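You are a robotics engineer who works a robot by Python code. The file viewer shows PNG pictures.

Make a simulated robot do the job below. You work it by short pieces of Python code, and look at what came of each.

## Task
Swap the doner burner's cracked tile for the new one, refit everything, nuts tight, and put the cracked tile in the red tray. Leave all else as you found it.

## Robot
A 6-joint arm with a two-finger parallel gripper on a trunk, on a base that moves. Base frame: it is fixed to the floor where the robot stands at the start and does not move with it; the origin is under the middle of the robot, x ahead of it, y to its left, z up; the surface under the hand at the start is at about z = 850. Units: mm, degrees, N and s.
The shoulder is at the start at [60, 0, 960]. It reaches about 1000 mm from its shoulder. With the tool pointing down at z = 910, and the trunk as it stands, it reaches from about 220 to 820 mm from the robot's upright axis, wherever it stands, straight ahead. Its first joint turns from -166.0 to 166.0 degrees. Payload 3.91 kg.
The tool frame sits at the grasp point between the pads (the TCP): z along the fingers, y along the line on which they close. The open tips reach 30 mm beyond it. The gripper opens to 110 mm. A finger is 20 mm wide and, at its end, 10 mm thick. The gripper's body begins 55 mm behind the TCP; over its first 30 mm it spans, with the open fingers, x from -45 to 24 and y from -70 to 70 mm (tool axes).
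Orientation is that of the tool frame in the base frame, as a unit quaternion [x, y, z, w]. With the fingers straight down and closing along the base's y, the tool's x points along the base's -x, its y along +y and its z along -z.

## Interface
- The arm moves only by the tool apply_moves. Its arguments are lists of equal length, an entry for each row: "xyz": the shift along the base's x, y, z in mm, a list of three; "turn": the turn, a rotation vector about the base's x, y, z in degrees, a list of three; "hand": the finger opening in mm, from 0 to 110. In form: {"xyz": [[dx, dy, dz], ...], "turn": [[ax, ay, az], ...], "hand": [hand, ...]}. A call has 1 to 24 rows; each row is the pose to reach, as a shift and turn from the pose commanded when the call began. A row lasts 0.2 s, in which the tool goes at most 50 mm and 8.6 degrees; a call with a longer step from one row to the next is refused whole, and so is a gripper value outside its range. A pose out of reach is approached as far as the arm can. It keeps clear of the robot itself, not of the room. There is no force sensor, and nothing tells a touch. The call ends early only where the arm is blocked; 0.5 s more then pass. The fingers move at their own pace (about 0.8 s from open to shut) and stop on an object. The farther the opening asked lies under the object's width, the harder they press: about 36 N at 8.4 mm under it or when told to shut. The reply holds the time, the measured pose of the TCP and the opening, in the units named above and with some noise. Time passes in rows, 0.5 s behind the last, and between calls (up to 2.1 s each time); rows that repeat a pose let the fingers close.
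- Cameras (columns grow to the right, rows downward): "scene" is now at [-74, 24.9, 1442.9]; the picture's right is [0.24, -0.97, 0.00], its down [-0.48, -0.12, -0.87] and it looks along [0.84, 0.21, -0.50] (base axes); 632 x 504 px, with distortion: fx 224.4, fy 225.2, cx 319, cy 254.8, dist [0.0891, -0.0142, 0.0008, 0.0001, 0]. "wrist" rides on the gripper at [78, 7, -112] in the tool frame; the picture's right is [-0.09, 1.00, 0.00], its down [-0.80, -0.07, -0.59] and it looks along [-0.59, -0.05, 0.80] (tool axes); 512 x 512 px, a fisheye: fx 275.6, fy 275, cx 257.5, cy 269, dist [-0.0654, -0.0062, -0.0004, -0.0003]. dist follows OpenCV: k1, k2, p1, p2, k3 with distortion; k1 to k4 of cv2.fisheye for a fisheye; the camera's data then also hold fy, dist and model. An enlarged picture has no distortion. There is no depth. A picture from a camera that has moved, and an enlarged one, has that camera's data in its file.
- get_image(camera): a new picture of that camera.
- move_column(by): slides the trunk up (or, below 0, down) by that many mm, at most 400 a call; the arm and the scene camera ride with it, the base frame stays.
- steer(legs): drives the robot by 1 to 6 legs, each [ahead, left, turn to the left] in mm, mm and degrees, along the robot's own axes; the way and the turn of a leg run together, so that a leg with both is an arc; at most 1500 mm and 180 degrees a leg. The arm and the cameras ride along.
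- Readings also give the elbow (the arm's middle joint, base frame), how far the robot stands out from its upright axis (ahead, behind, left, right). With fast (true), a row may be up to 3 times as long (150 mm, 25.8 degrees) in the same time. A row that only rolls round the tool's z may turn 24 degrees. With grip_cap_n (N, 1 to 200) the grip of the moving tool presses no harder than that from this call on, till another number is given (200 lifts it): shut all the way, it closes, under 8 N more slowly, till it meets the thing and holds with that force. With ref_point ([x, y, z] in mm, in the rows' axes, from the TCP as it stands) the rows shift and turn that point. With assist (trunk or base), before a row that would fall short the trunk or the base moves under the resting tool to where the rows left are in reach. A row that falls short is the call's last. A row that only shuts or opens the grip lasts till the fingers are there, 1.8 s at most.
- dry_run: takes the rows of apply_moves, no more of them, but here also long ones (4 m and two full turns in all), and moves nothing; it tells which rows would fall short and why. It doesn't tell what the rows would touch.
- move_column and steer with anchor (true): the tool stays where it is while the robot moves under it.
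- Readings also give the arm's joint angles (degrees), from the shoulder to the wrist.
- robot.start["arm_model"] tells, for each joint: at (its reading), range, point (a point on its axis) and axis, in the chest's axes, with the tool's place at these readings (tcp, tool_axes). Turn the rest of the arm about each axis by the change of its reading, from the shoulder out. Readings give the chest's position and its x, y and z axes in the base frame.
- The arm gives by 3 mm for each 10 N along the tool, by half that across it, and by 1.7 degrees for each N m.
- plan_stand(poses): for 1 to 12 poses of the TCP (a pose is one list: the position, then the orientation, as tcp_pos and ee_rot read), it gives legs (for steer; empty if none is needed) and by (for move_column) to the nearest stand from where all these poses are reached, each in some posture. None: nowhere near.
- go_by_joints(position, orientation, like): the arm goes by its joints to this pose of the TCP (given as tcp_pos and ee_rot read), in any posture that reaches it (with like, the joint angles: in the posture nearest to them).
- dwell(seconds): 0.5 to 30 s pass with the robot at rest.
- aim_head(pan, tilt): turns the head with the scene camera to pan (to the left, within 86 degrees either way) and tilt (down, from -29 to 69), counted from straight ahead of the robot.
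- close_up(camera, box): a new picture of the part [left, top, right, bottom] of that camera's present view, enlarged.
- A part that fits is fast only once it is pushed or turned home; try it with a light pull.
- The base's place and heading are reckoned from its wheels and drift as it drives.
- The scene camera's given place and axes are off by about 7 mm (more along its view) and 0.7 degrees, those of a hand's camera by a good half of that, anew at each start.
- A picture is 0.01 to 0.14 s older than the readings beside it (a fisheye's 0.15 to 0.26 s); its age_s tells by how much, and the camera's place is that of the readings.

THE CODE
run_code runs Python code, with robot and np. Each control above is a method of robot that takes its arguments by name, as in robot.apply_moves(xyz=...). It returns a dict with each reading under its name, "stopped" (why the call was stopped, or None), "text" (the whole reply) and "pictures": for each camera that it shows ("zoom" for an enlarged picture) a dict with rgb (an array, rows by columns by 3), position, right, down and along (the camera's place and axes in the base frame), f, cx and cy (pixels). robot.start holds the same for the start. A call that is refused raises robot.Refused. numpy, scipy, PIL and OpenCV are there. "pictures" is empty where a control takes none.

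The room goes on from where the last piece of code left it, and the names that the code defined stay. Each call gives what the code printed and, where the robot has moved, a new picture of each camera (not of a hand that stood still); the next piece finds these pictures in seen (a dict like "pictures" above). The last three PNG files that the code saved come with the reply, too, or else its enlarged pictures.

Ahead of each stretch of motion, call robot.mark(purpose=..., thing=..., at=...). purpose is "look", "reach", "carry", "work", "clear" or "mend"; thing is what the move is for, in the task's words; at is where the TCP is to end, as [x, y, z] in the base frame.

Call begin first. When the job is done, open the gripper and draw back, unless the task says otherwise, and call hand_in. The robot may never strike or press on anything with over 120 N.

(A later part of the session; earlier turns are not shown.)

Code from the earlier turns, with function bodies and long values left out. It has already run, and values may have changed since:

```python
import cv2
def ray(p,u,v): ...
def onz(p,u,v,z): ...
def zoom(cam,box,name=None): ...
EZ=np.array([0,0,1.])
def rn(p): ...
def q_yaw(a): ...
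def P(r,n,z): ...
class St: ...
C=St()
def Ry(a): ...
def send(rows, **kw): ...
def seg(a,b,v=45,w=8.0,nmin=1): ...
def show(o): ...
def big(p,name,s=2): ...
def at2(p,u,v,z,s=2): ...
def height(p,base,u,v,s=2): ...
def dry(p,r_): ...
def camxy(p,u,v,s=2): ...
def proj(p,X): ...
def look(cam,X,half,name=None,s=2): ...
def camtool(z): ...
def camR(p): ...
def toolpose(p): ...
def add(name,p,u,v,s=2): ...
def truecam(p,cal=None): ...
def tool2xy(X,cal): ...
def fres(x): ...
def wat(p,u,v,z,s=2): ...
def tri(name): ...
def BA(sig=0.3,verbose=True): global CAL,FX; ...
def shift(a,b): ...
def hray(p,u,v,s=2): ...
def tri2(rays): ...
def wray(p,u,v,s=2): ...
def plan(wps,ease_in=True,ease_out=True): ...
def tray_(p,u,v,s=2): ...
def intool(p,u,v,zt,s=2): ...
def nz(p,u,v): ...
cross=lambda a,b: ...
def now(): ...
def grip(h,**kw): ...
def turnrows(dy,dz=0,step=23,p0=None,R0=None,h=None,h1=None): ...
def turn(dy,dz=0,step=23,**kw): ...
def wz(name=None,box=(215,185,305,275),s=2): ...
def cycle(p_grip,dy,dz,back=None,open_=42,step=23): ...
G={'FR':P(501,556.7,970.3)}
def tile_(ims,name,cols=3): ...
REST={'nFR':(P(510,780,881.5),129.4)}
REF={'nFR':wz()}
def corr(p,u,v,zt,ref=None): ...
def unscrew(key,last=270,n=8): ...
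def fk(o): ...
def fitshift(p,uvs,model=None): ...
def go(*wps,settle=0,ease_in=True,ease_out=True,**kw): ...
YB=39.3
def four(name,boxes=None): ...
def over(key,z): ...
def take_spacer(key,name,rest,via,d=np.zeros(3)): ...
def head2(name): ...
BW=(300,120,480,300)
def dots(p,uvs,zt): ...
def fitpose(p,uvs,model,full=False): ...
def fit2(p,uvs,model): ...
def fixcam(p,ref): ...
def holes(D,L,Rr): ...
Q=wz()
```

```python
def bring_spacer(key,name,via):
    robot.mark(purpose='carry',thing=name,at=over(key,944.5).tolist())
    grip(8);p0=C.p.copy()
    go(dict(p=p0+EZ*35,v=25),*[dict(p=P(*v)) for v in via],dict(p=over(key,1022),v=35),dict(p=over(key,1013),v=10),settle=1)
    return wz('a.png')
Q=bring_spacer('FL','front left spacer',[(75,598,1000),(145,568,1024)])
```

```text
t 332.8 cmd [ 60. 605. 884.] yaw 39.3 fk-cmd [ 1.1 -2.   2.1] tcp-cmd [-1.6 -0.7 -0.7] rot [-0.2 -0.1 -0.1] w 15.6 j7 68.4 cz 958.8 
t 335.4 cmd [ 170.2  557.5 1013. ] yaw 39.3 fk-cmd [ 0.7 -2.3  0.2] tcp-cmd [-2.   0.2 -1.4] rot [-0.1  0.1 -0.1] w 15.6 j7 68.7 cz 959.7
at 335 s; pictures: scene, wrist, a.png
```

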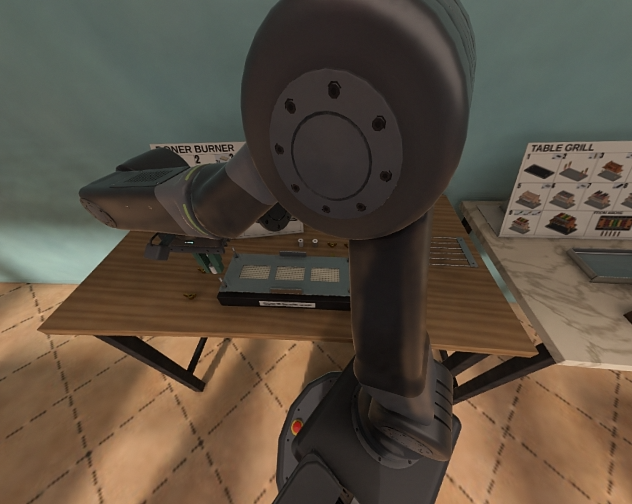

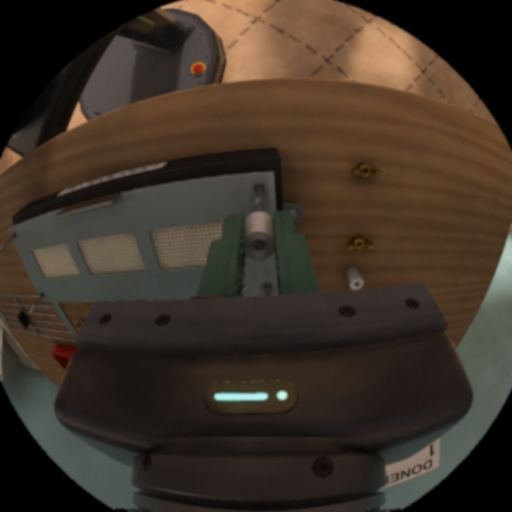

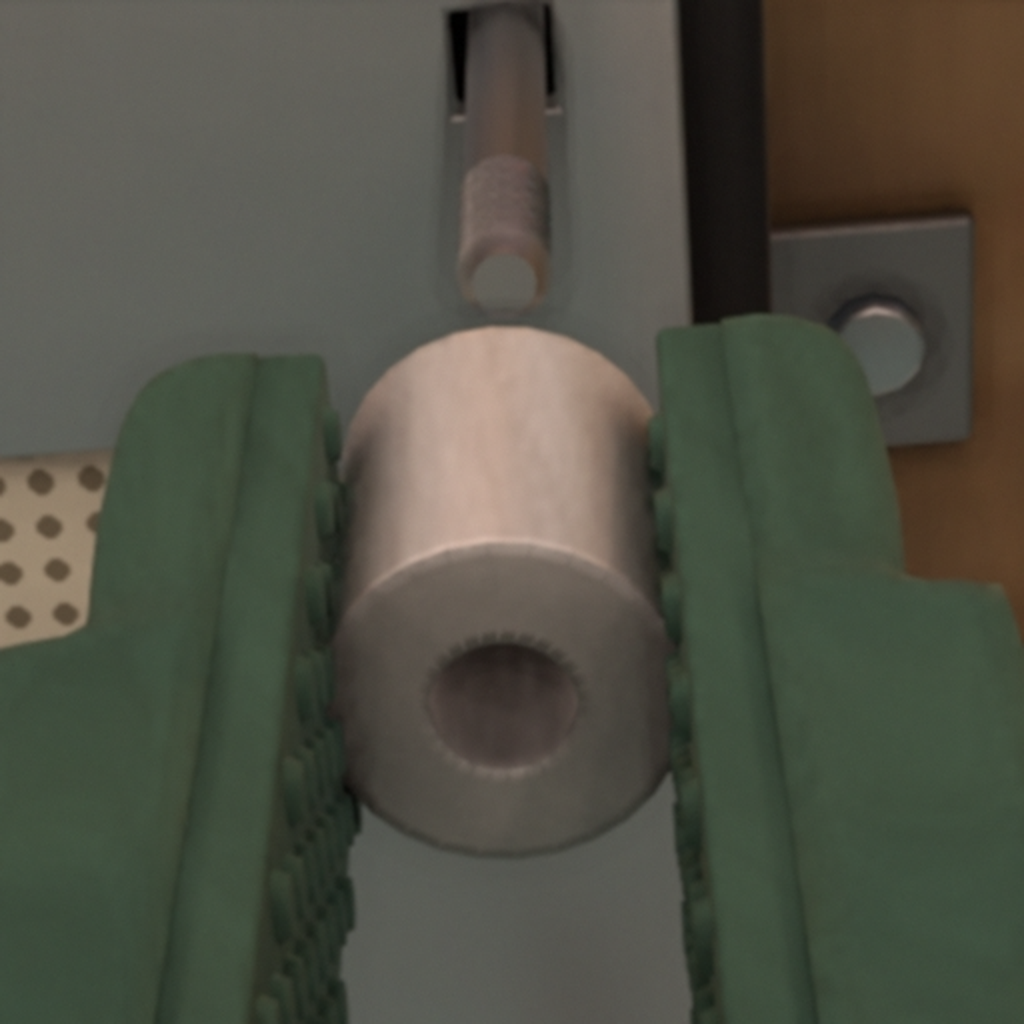

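```python
FKZ={'FL':1.2,'BL':1.3,'FR':0.5,'BR':0.4}
def aim(Q,key,stud,bore,zb):
    zs=17.3+(C.p[2]+(C.fk-C.p)[2]-FKZ[key]-970.4)
    a=intool(Q,*stud,zs);b=intool(Q,*bore,zb);e=a-b;e[2]=0;d=C.R.apply(e);print('stud',a.round(2),'bore',b.round(2),'move',rn(d));return d
d=aim(Q,'FL',(505,283),(503,704),10.2)
def put_spacer1(key,d):
    p=C.p+d;p[2]=993;p2=p.copy();p2[2]=980
    go(dict(p=p,v=14),dict(p=p2,v=5),settle=1);return wz('a.png')
Q=put_spacer1('FL',d)
```

```text
stud [-0.    0.11 58.91] bore [-0.1  -0.21 10.2 ] move [-0.3 -0.1  0. ]
t 337.1 cmd [169.9 557.4 980. ] yaw 39.3 fk-cmd [ 1.3 -1.4  0.3] tcp-cmd [-1.1 -0.7 -0.4] rot [-0.3  0.1 -0.1] w 15.6 j7 68.6 cz 959.7
at 337 s; pictures: scene, wrist, a.png
```

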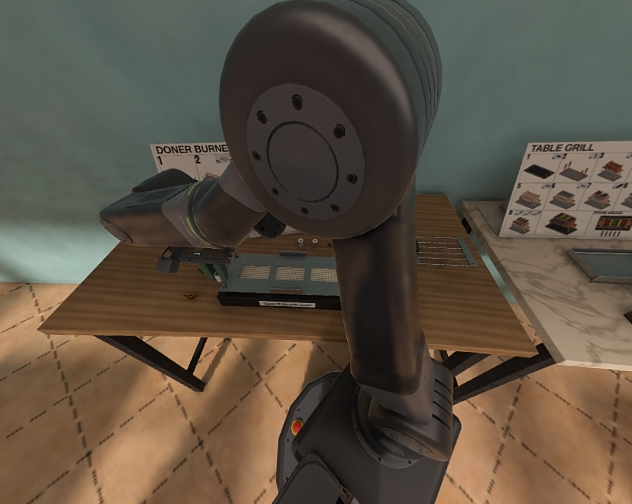

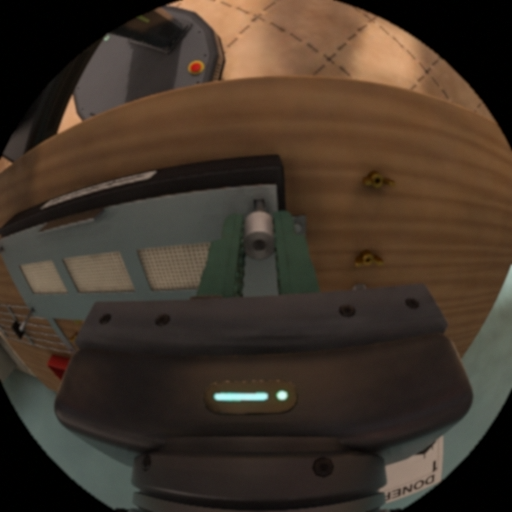

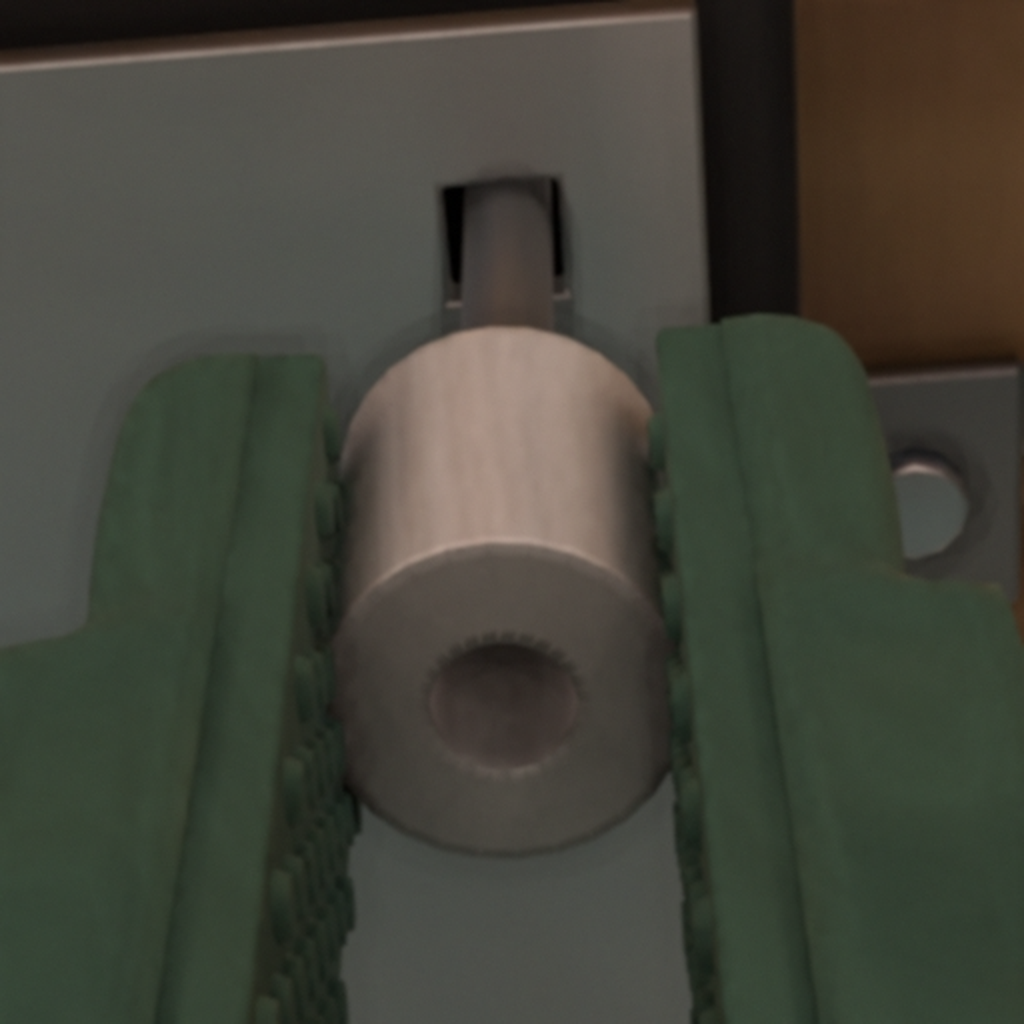

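```python
def put_spacer2(key,name):
    p=C.p.copy();p[2]=952;p2=p.copy();p2[2]=944.0
    go(dict(p=p,v=14),dict(p=p2,v=5));a=wz()
    robot.mark(purpose='clear',thing=name,at=(p2+EZ*52).tolist())
    grip(38);b=wz();tile_([a['rgb'],b['rgb']],'b.png',2);return p2
def reach_spacer(key,name,p2,via):
    pr=REST['s'+key][0]
    robot.mark(purpose='reach',thing=name,at=pr.tolist())
    go(dict(p=p2+EZ*52,v=25),*[dict(p=P(*v)) for v in via],dict(p=pr+EZ*45),dict(p=pr,v=16),settle=1)
    Q=wz();tile_([REF['s'+key]['rgb'],Q['rgb']],'a.png',2)
p2=put_spacer2('FL','front left spacer')
reach_spacer('BL','back left spacer',p2,[(150,580,1006),(72,685,985)])
```

```text
t 338.6 cmd [169.9 557.4 944. ] yaw 39.3 fk-cmd [ 0.3 -1.8  1.6] tcp-cmd [-1.4 -0.3 -0.1] rot [-0.1  0.1 -0.1] w 15.6 j7 68.7 cz 959.8 
t 339.6 cmd [169.9 557.4 944. ] yaw 39.3 fk-cmd [ 1.1 -1.8 -0.2] tcp-cmd [-1.6  0.7  0. ] rot [-0.1  0.1 -0.1] w 38.1 j7 68.7 cz 959.7 
t 342.6 cmd [ 60. 700. 884.] yaw 39.3 fk-cmd [ 1.6 -2.2  1.5] tcp-cmd [-1.  -0.1 -0.9] rot [-0.1  0.1 -0.1] w 38.1 j7 60.5 cz 960.6
at 343 s; pictures: scene, wrist, b.png, a.png
```

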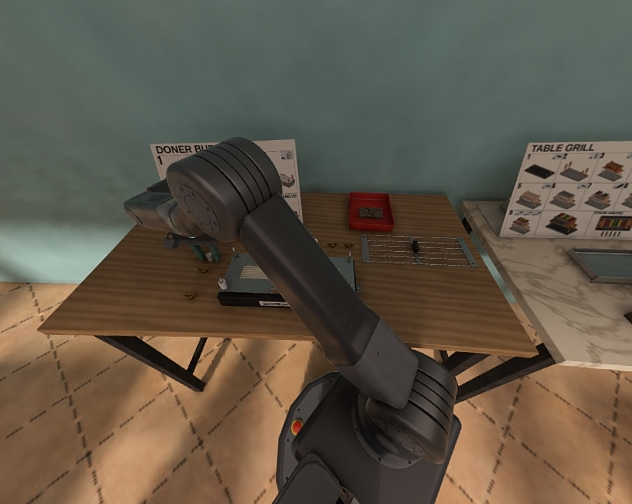

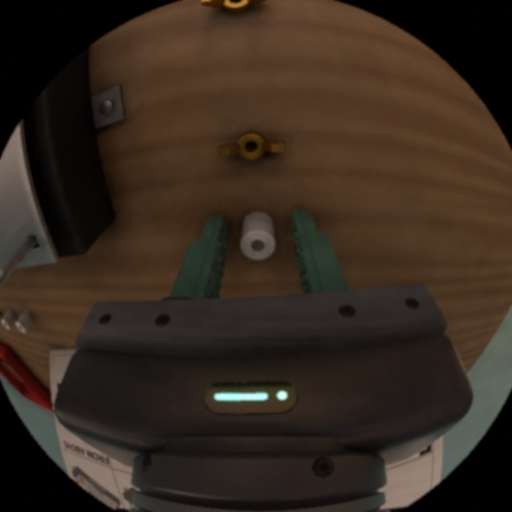

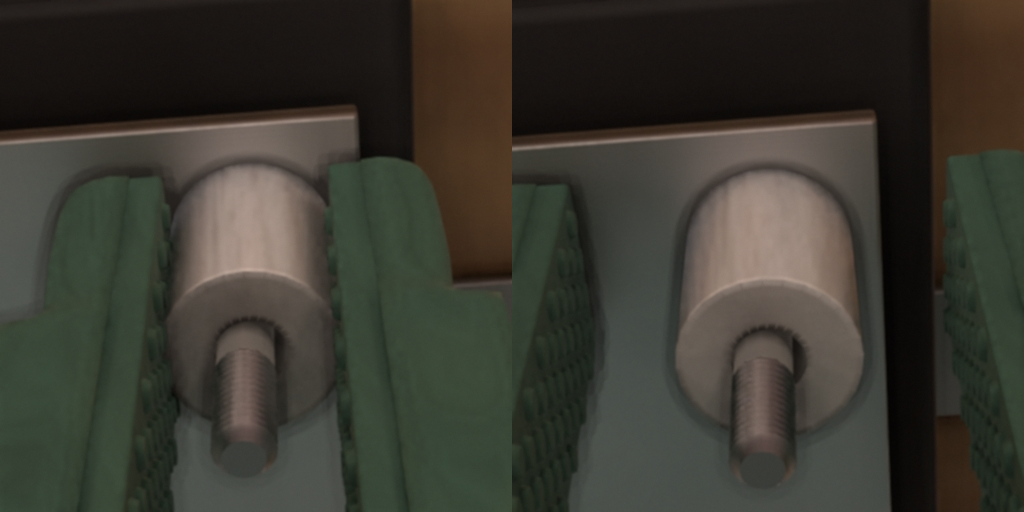

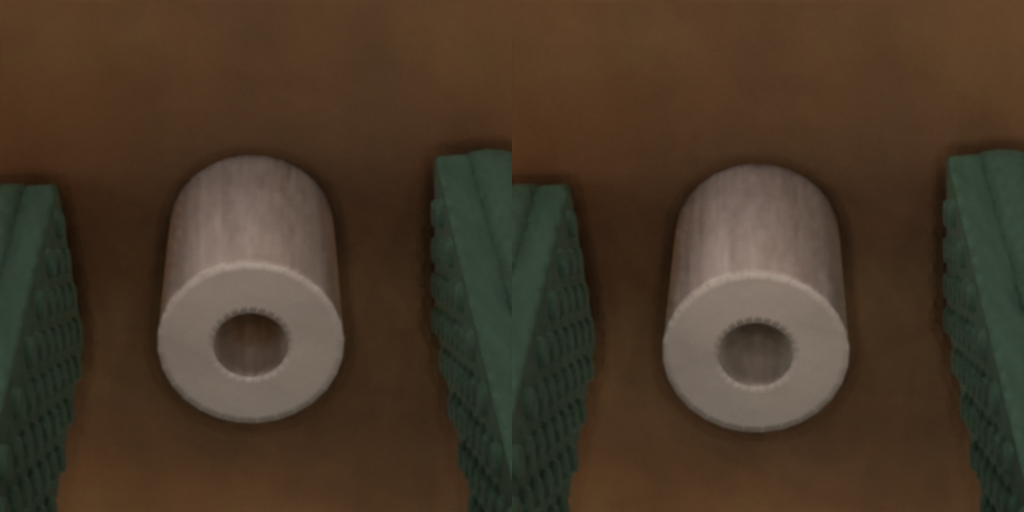

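```python
Q=bring_spacer('BL','back left spacer',[(75,695,1000),(145,670,1024)])
```

```text
t 343.6 cmd [ 60. 700. 884.] yaw 39.3 fk-cmd [ 1.5 -2.1  1. ] tcp-cmd [-1.3  0.1 -0.8] rot [-0.3  0.  -0.1] w 15.6 j7 60.5 cz 960.6 
t 345.9 cmd [ 170.2  661.5 1013. ] yaw 39.3 fk-cmd [ 0.7 -1.9  1.6] tcp-cmd [-1.8 -0.7 -0.9] rot [-0.3  0.  -0.1] w 15.6 j7 58.1 cz 959.1
at 346 s; pictures: scene, wrist, a.png
```

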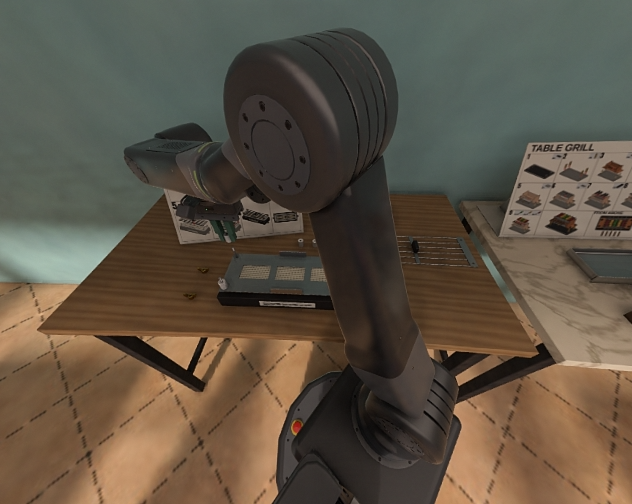

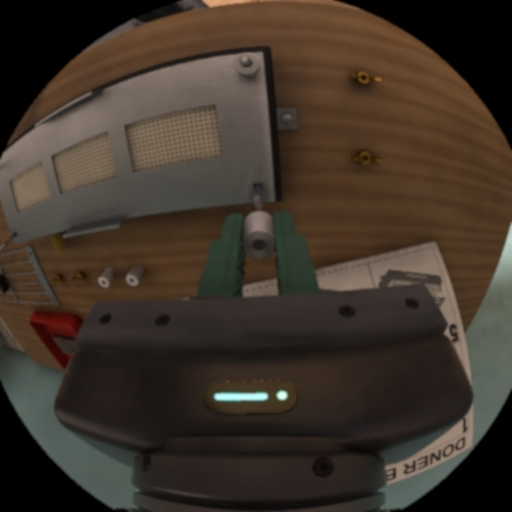

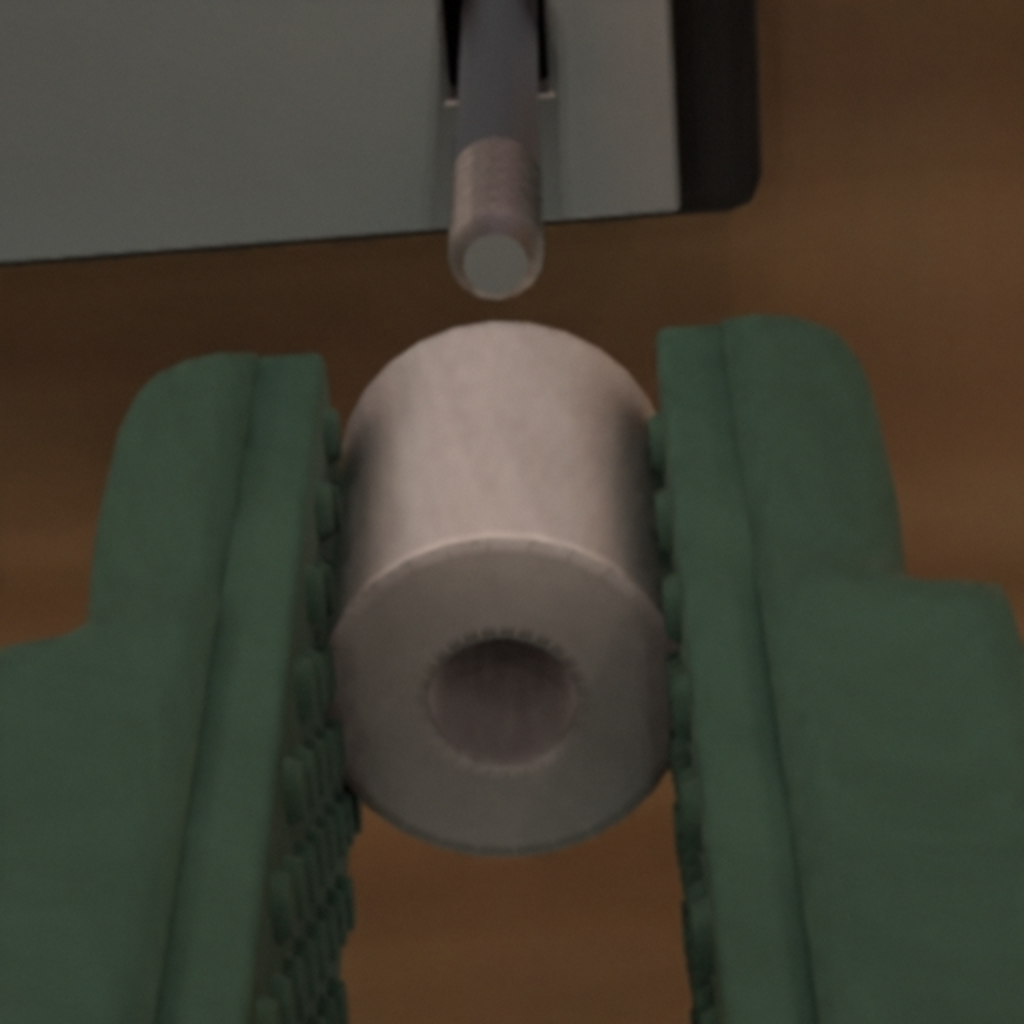

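```python
d=aim(Q,'BL',(496,263),(502,700),10.2)
Q2=put_spacer1('BL',d)
def ok(key,Q,Q2):
    a=Q['rgb'][180:420,180:330].astype(np.float32).mean(2);b=Q2['rgb'][180:420,180:330].astype(np.float32).mean(2)
    sh=cv2.phaseCorrelate(a,b)[0];df=(C.fk-C.p)[2]-FKZ[key];print('in-hand shift',np.round(sh,1),'deflection',round(df,1))
    return df<2.2 and np.hypot(*sh)<3
if ok('BL',Q,Q2):
    p2=put_spacer2('BL','back left spacer')
    reach_spacer('FR','front right spacer',p2,[(195,680,1006),(325,765,985)])
```

```text
stud [ 0.79 -0.38 60.18] bore [ 0.13 -0.24 10.2 ] move [ 0.1 -0.7  0. ]
t 347.6 cmd [170.3 660.8 980. ] yaw 39.3 fk-cmd [ 1.6 -1.8  1. ] tcp-cmd [-0.4  0.1 -0.5] rot [-0.3  0.  -0.1] w 15.6 j7 58.2 cz 959.1 
in-hand shift [0.1 0. ] deflection -0.3
t 349.3 cmd [170.3 660.8 944. ] yaw 39.3 fk-cmd [ 1.3 -2.7  1.9] tcp-cmd [0.1 0.4 0.6] rot [-0.2 -0.1 -0.1] w 15.6 j7 58.3 cz 959.1 
t 350.1 cmd [170.3 660.8 944. ] yaw 39.3 fk-cmd [ 1.7 -2.6  1.1] tcp-cmd [-1.8 -0.2 -1. ] rot [-0.3 -0.1 -0.3] w 38.0 j7 58.3 cz 959.1 
t 353.8 cmd [345. 780. 884.] yaw 39.3 fk-cmd [-1.1 -2.9  1.7] tcp-cmd [-2.1 -0.8 -0.5] rot [-0.3 -0.1 -0.3] w 38.0 j7 35.7 cz 960.6
at 354 s; pictures: scene, wrist, b.png, a.png
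```

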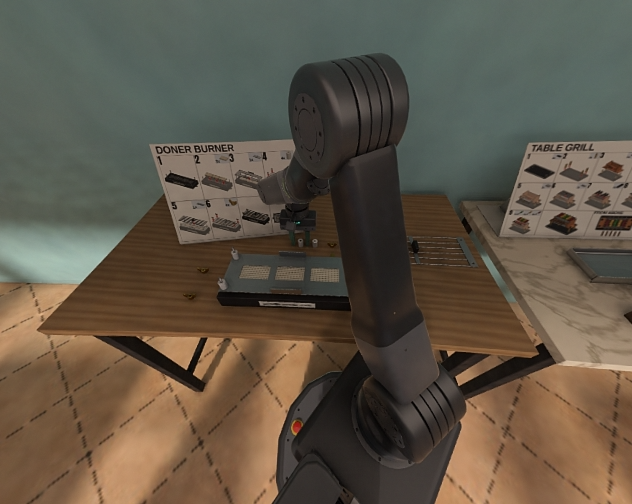

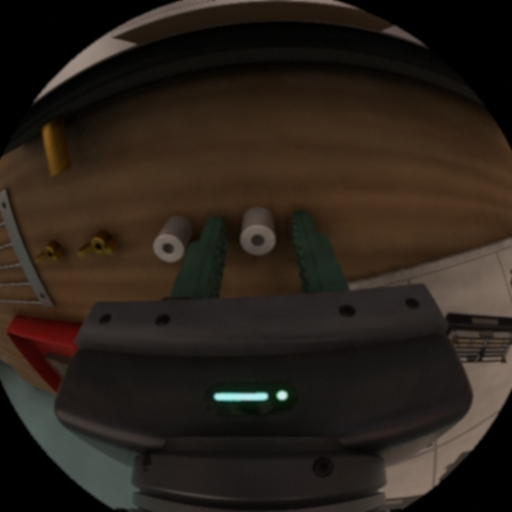

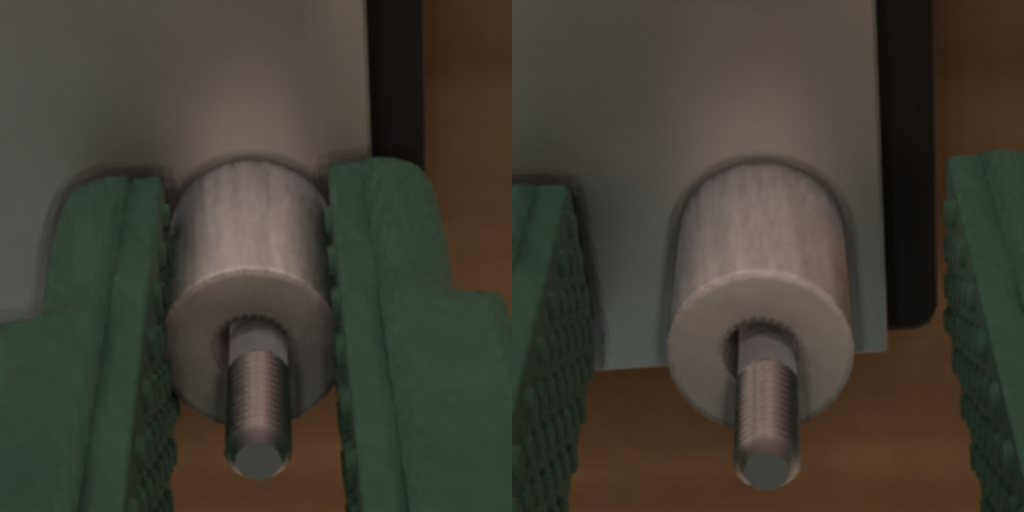

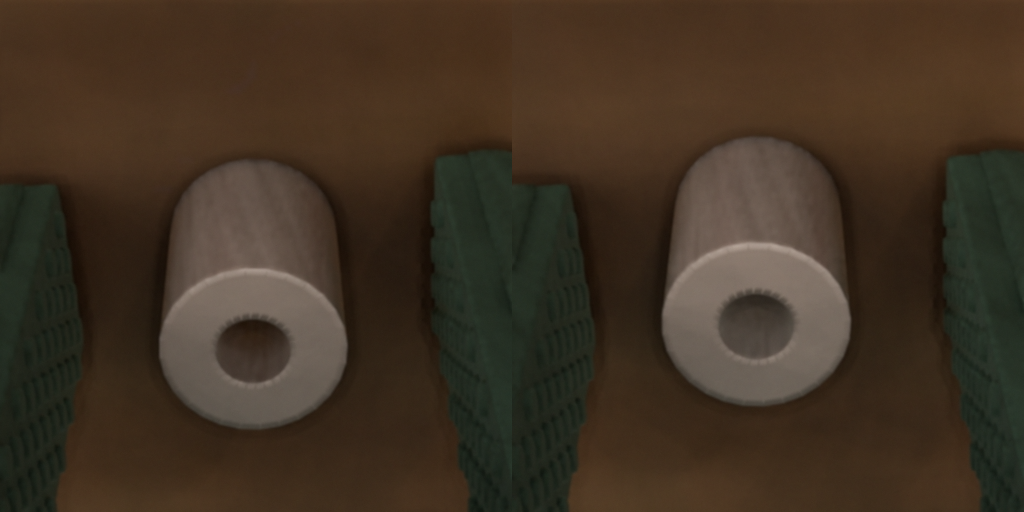

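```python
Qx=wz();e=intool(Qx,244.5*2,326*2,11.0);print(e.round(2));d=C.R.apply([e[0],e[1]+0.2,0])
def bring_spacer(key,name,via,d=None,at=None):
    at=G[key] if at is None else at
    robot.mark(purpose='carry',thing=name,at=[float(at[0]),float(at[1]),944.5])
    if d is None: grip(8)
    else: p0=C.p+d-EZ*0.4;send([(p0,C.R,30),(p0,C.R,8)]);now()
    p0=C.p.copy();f=lambda z:np.array([at[0],at[1],z])
    go(dict(p=p0+EZ*35,v=25),*[dict(p=P(*v)) for v in via],dict(p=f(1022),v=35),dict(p=f(1013),v=10),settle=1)
    return wz('a.png')
Q=bring_spacer('FR','front right spacer',[(362,758,1000),(482,580,1024)],d,P(500.2,558,0))
```

```text
[ 2.37 -0.69 11.  ]
t 354.7 cmd [345.5 777.6 883.6] yaw 39.3 fk-cmd [-0.2 -1.9  0.7] tcp-cmd [-2.2 -0.2 -1.7] rot [-0.3 -0.1 -0.3] w 15.9 j7 35.8 cz 960.6 
t 358.2 cmd [ 500.2  558.  1013. ] yaw 39.3 fk-cmd [-0.9 -1.9 -0.9] tcp-cmd [-2.5 -0.1 -0.6] rot [-0.3 -0.1 -0.3] w 15.8 j7 36.1 cz 959.5
at 358 s; pictures: scene, wrist, a.png
```

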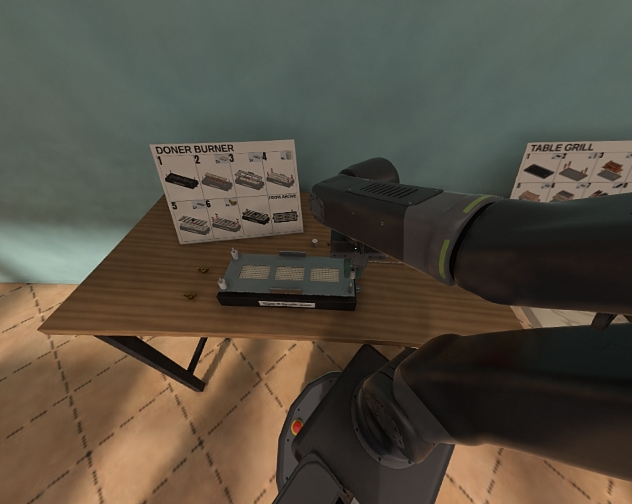

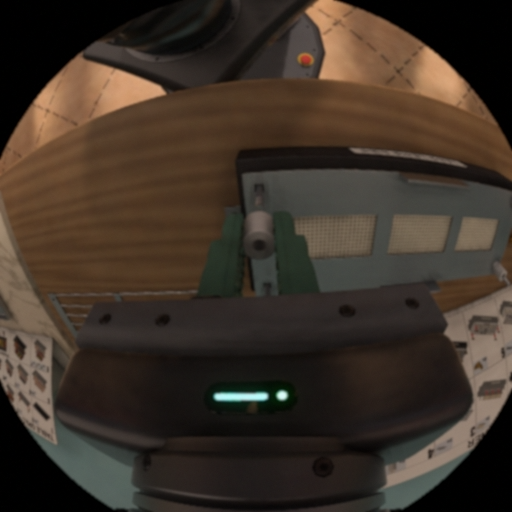

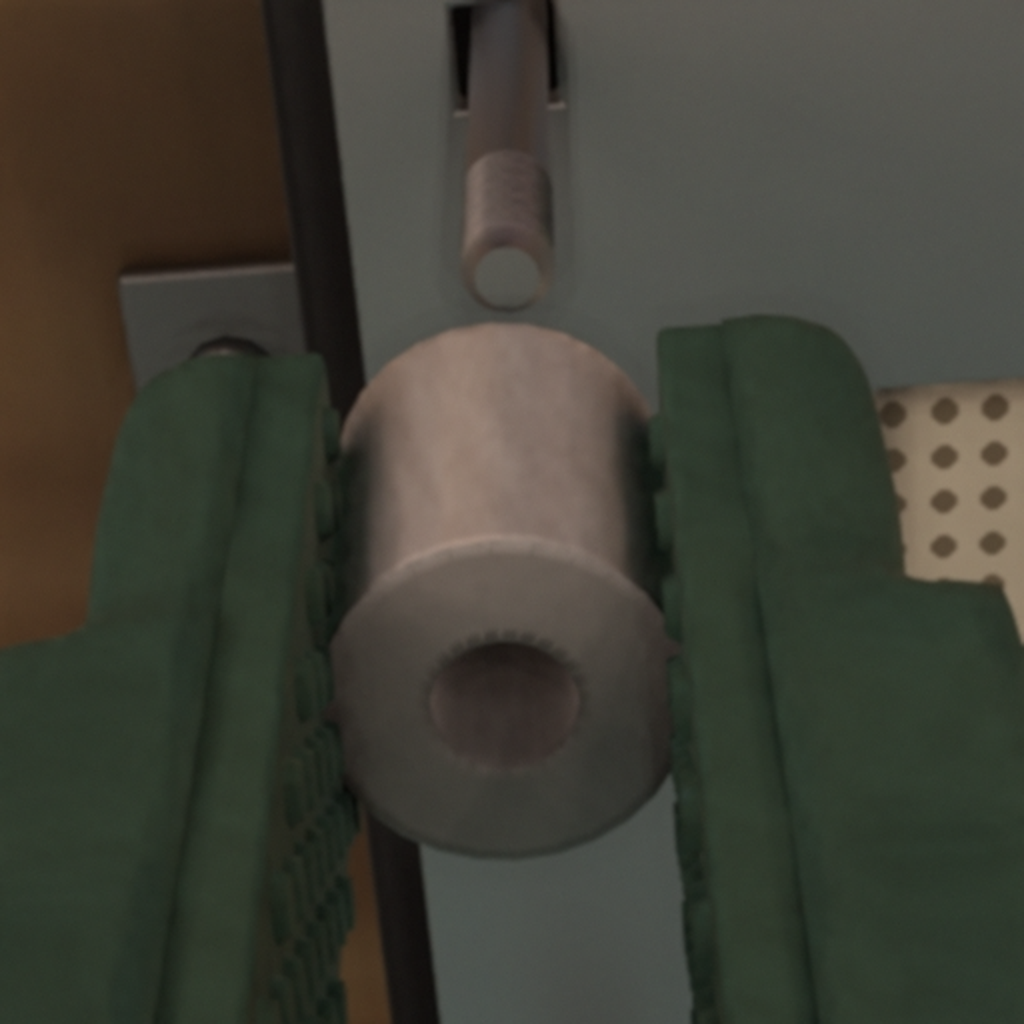

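```python
d=aim(Q,'FR',(508,277),(504,702),10.0)
Q2=put_spacer1('FR',d)
if ok('FR',Q,Q2):
    p2=put_spacer2('FR','front right spacer')
    reach_spacer('BR','back right spacer',p2,[(490,585,1006),(405,760,985)])
```

```text
stud [ 0.56  0.34 58.47] bore [ 0.13 -0.14 10.  ] move [-0.5 -0.4  0. ]
t 359.9 cmd [499.7 557.6 980. ] yaw 39.3 fk-cmd [-1.3 -2.   1.1] tcp-cmd [-2.9 -0.8  1.3] rot [-0.3 -0.2 -0.3] w 15.8 j7 36.4 cz 959.5 
in-hand shift [-0.2  0.1] deflection 0.6
t 361.4 cmd [499.7 557.6 944. ] yaw 39.3 fk-cmd [ 0.6 -2.3 -0.3] tcp-cmd [-0. -2.  0.] rot [-0.3 -0.1 -0.3] w 15.8 j7 35.9 cz 959.5 
t 362.2 cmd [499.7 557.6 944. ] yaw 39.3 fk-cmd [ 0.6 -1.5 -0.7] tcp-cmd [-0.7 -1.1 -1.5] rot [-0.2 -0.1 -0. ] w 38.0 j7 35.8 cz 959.4 
t 366.1 cmd [395. 780. 884.] yaw 39.3 fk-cmd [-0.8 -3.3  0.4] tcp-cmd [-1.6 -0.5 -1.2] rot [-0.2 -0.1 -0.3] w 38.0 j7 30.9 cz 960.2
at 366 s; pictures: scene, wrist, b.png, a.png
```

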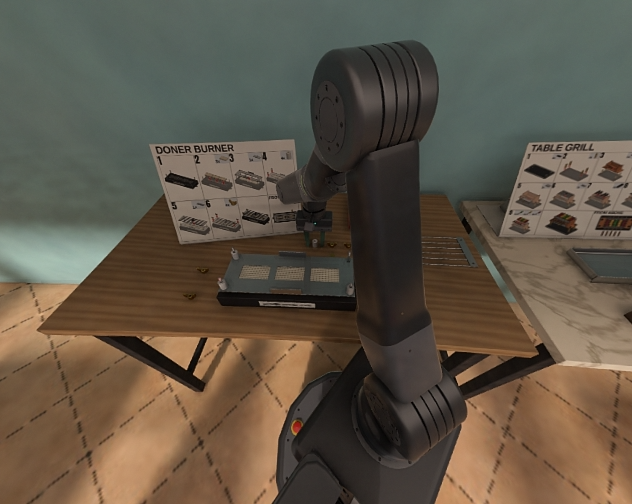

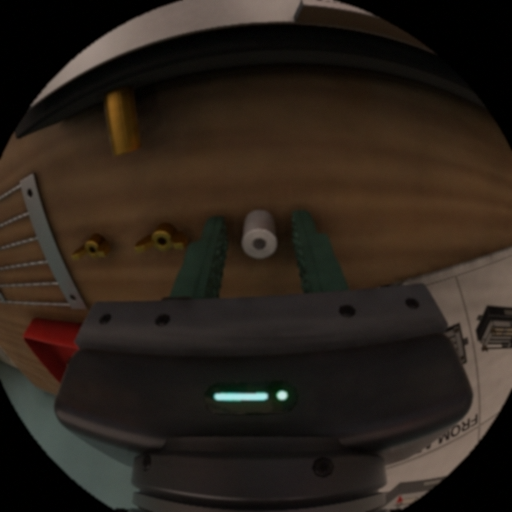

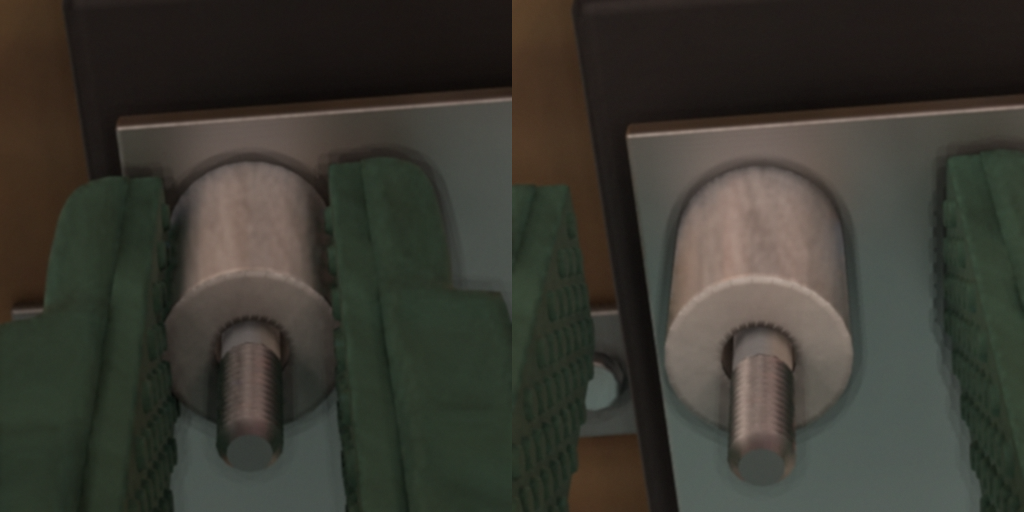

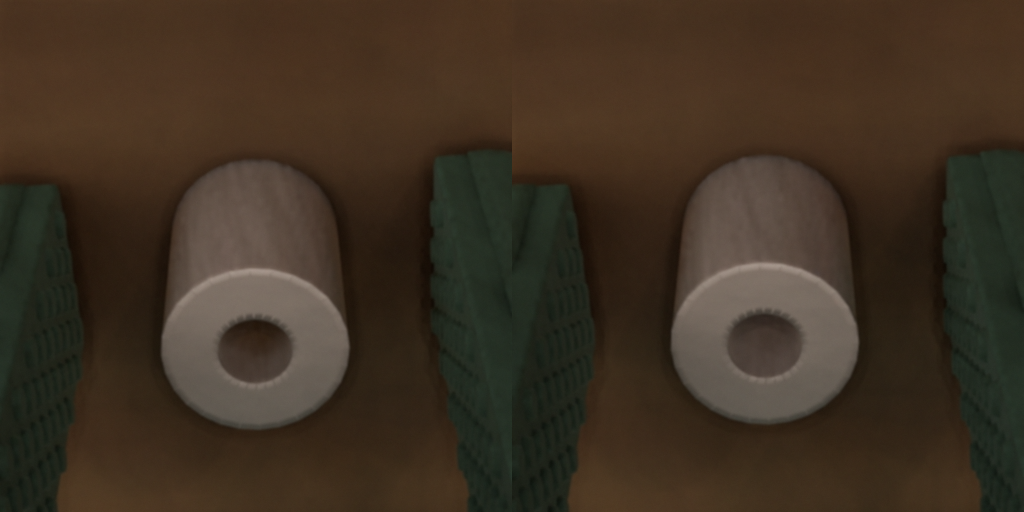

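```python
Q=bring_spacer('BR','back right spacer',[(408,765,1000),(480,682,1024)],None,P(501,661.5,0))
```

```text
t 366.8 cmd [395. 780. 884.] yaw 39.3 fk-cmd [-0.3 -4.2  0.8] tcp-cmd [-1.3 -0.8 -1.2] rot [-0.3 -0.1 -0.3] w 15.8 j7 30.9 cz 960.2 
t 369.3 cmd [ 501.   661.5 1013. ] yaw 39.3 fk-cmd [-0.6 -2.3  2.1] tcp-cmd [-2.1 -0.4  0.1] rot [-0.3 -0.1 -0.3] w 15.8 j7 25.6 cz 958.2
at 369 s; pictures: scene, wrist, a.png
```

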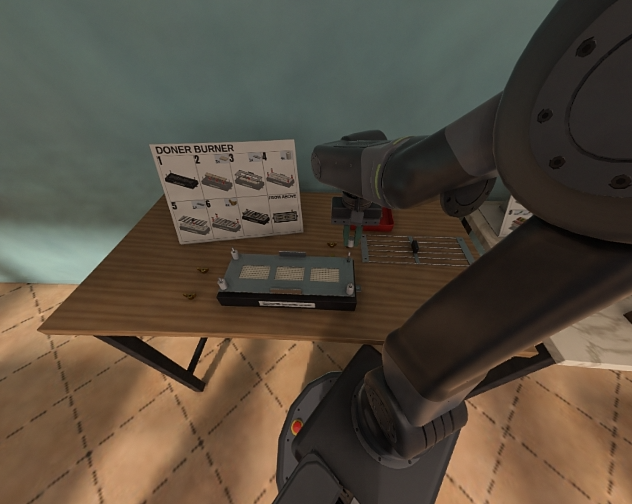

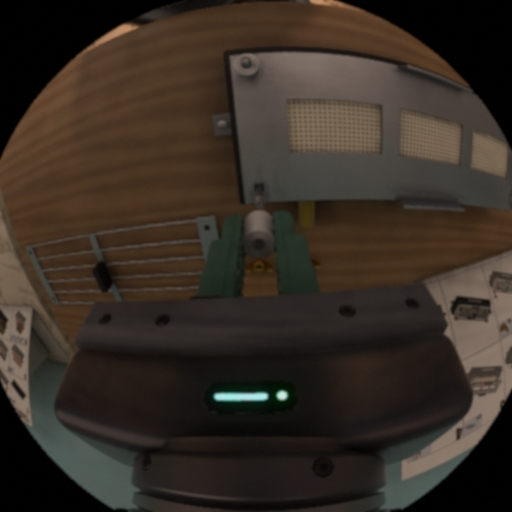

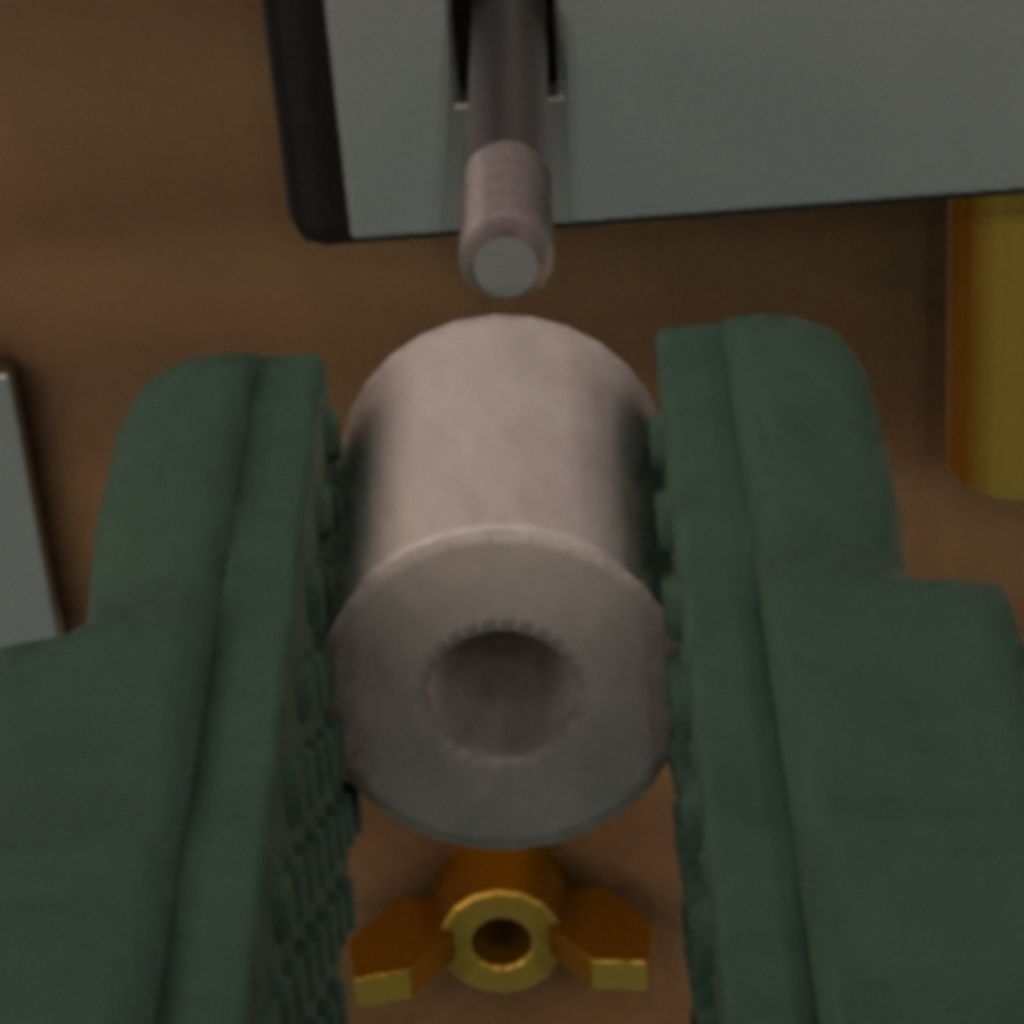

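```python
d=aim(Q,'BR',(505,266),(503,692),10.2)
Q2=put_spacer1('BR',d)
if ok('BR',Q,Q2):
    p2=put_spacer2('BR','back right spacer')
    pr=REST['guard'][0]
    robot.mark(purpose='reach',thing='guard',at=pr.tolist())
    go(dict(p=p2+EZ*52,v=25),dict(p=P(540,680,1006)),dict(p=P(700,762,975)),dict(p=pr+EZ*45),dict(p=pr,v=16),settle=1)
    GU5=four('a.png')
```

```text
stud [-5.000e-02  1.200e-01  6.157e+01] bore [ 0.57 -0.16 10.2 ] move [-0.3  0.6  0. ]
t 371.0 cmd [500.7 662.1 980. ] yaw 39.3 fk-cmd [-0.1 -2.8  0.3] tcp-cmd [-2.  -0.6 -0.8] rot [-0.4 -0.  -0.3] w 15.8 j7 25.5 cz 958.2 
in-hand shift [ 0. -0.] deflection -0.1
t 372.6 cmd [500.7 662.1 944. ] yaw 39.3 fk-cmd [-0.9 -2.6  1.6] tcp-cmd [-1.5 -0.8 -0.1] rot [-0.2 -0.1 -0.3] w 15.8 j7 25.6 cz 958.2 
t 373.4 cmd [500.7 662.1 944. ] yaw 39.3 fk-cmd [-1.  -3.   0.6] tcp-cmd [-2.4 -1.5  0.2] rot [-0.5 -0.  -0.3] w 37.8 j7 25.7 cz 958.2 
t 376.5 cmd [730.  775.  888.5] yaw 39.3 fk-cmd [-0.3 -2.4  0.5] tcp-cmd [ 0.4 -0.2 -1.7] rot [-0.4 -0.  -0.3] w 37.8 j7 -9.1 cz 959.9
at 377 s; pictures: scene, wrist, b.png, a.png
```

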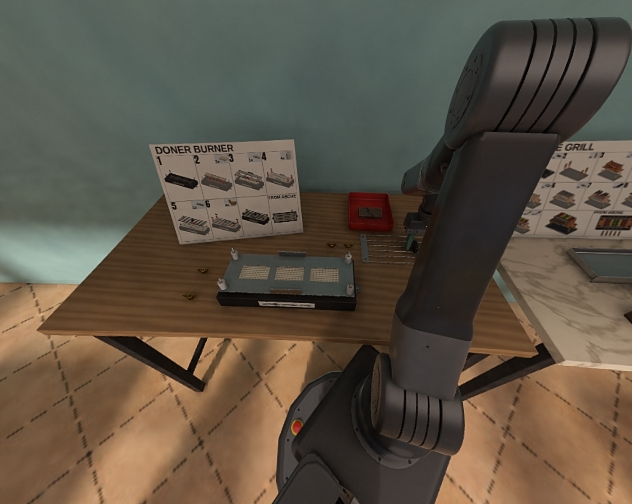

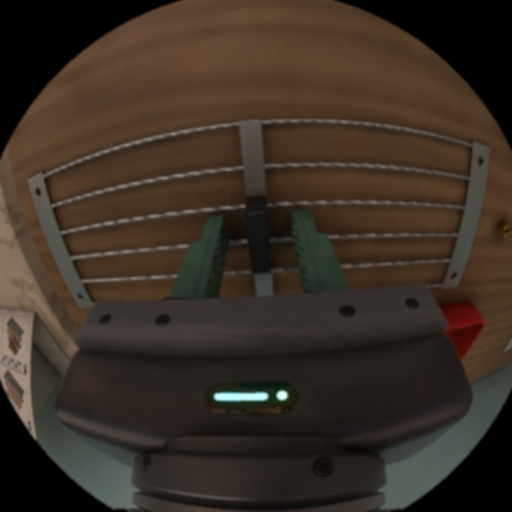

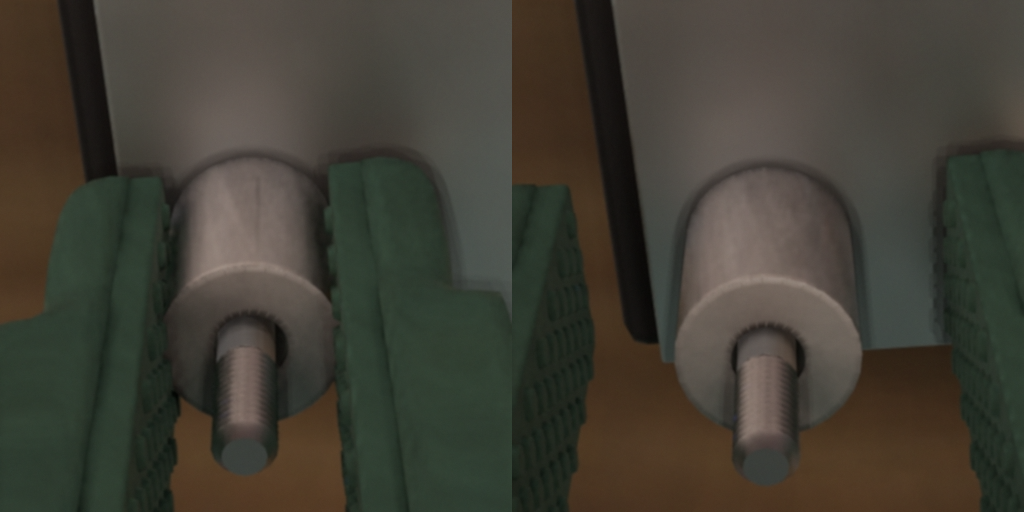

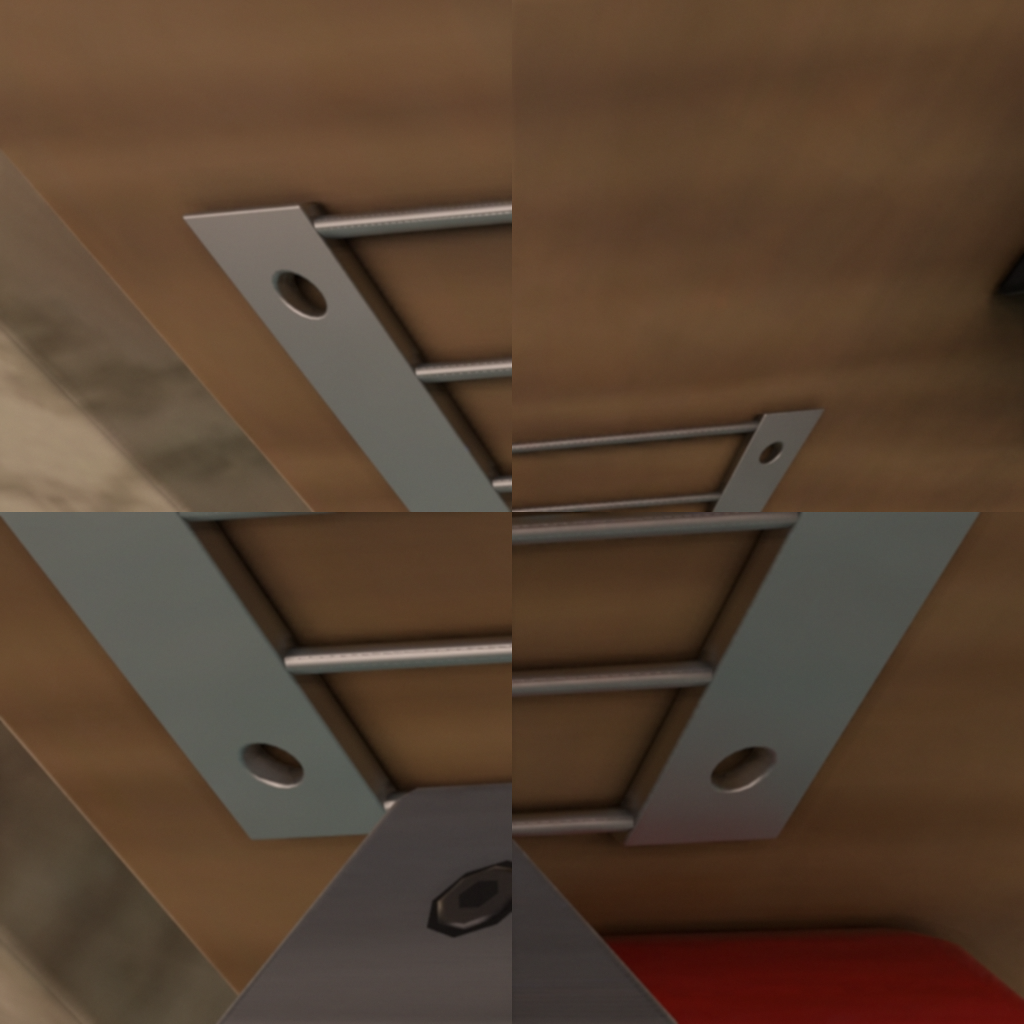

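```python
robot.mark(purpose='carry',thing='guard',at=G['guard'].tolist())
grip(0)
go(dict(p=P(730,775,910),v=14),dict(p=P(728,773,970),v=35),dict(p=P(700,762,1012)),dict(p=P(520,690,1024)),dict(p=P(350,615,1022)),dict(p=P(335,609.4,1015),v=14),dict(p=P(335,609.4,1006),v=7),settle=2)
GU6=four('a.png')
```

```text
t 377.3 cmd [730.  775.  888.5] yaw 39.3 fk-cmd [-0.4 -2.8  0.5] tcp-cmd [ 0.3 -0.  -1.4] rot [-0.4 -0.  -0.1] w 11.5 j7 -9.1 cz 959.9 
t 381.4 cmd [ 335.   609.4 1006. ] yaw 39.3 fk-cmd [-0.2 -2.3  1.5] tcp-cmd [-3.1 -0.5  0.7] rot [-0.3 -0.1 -0.1] w 11.5 j7 51.6 cz 959.3
at 381 s; pictures: scene, wrist, a.png
```

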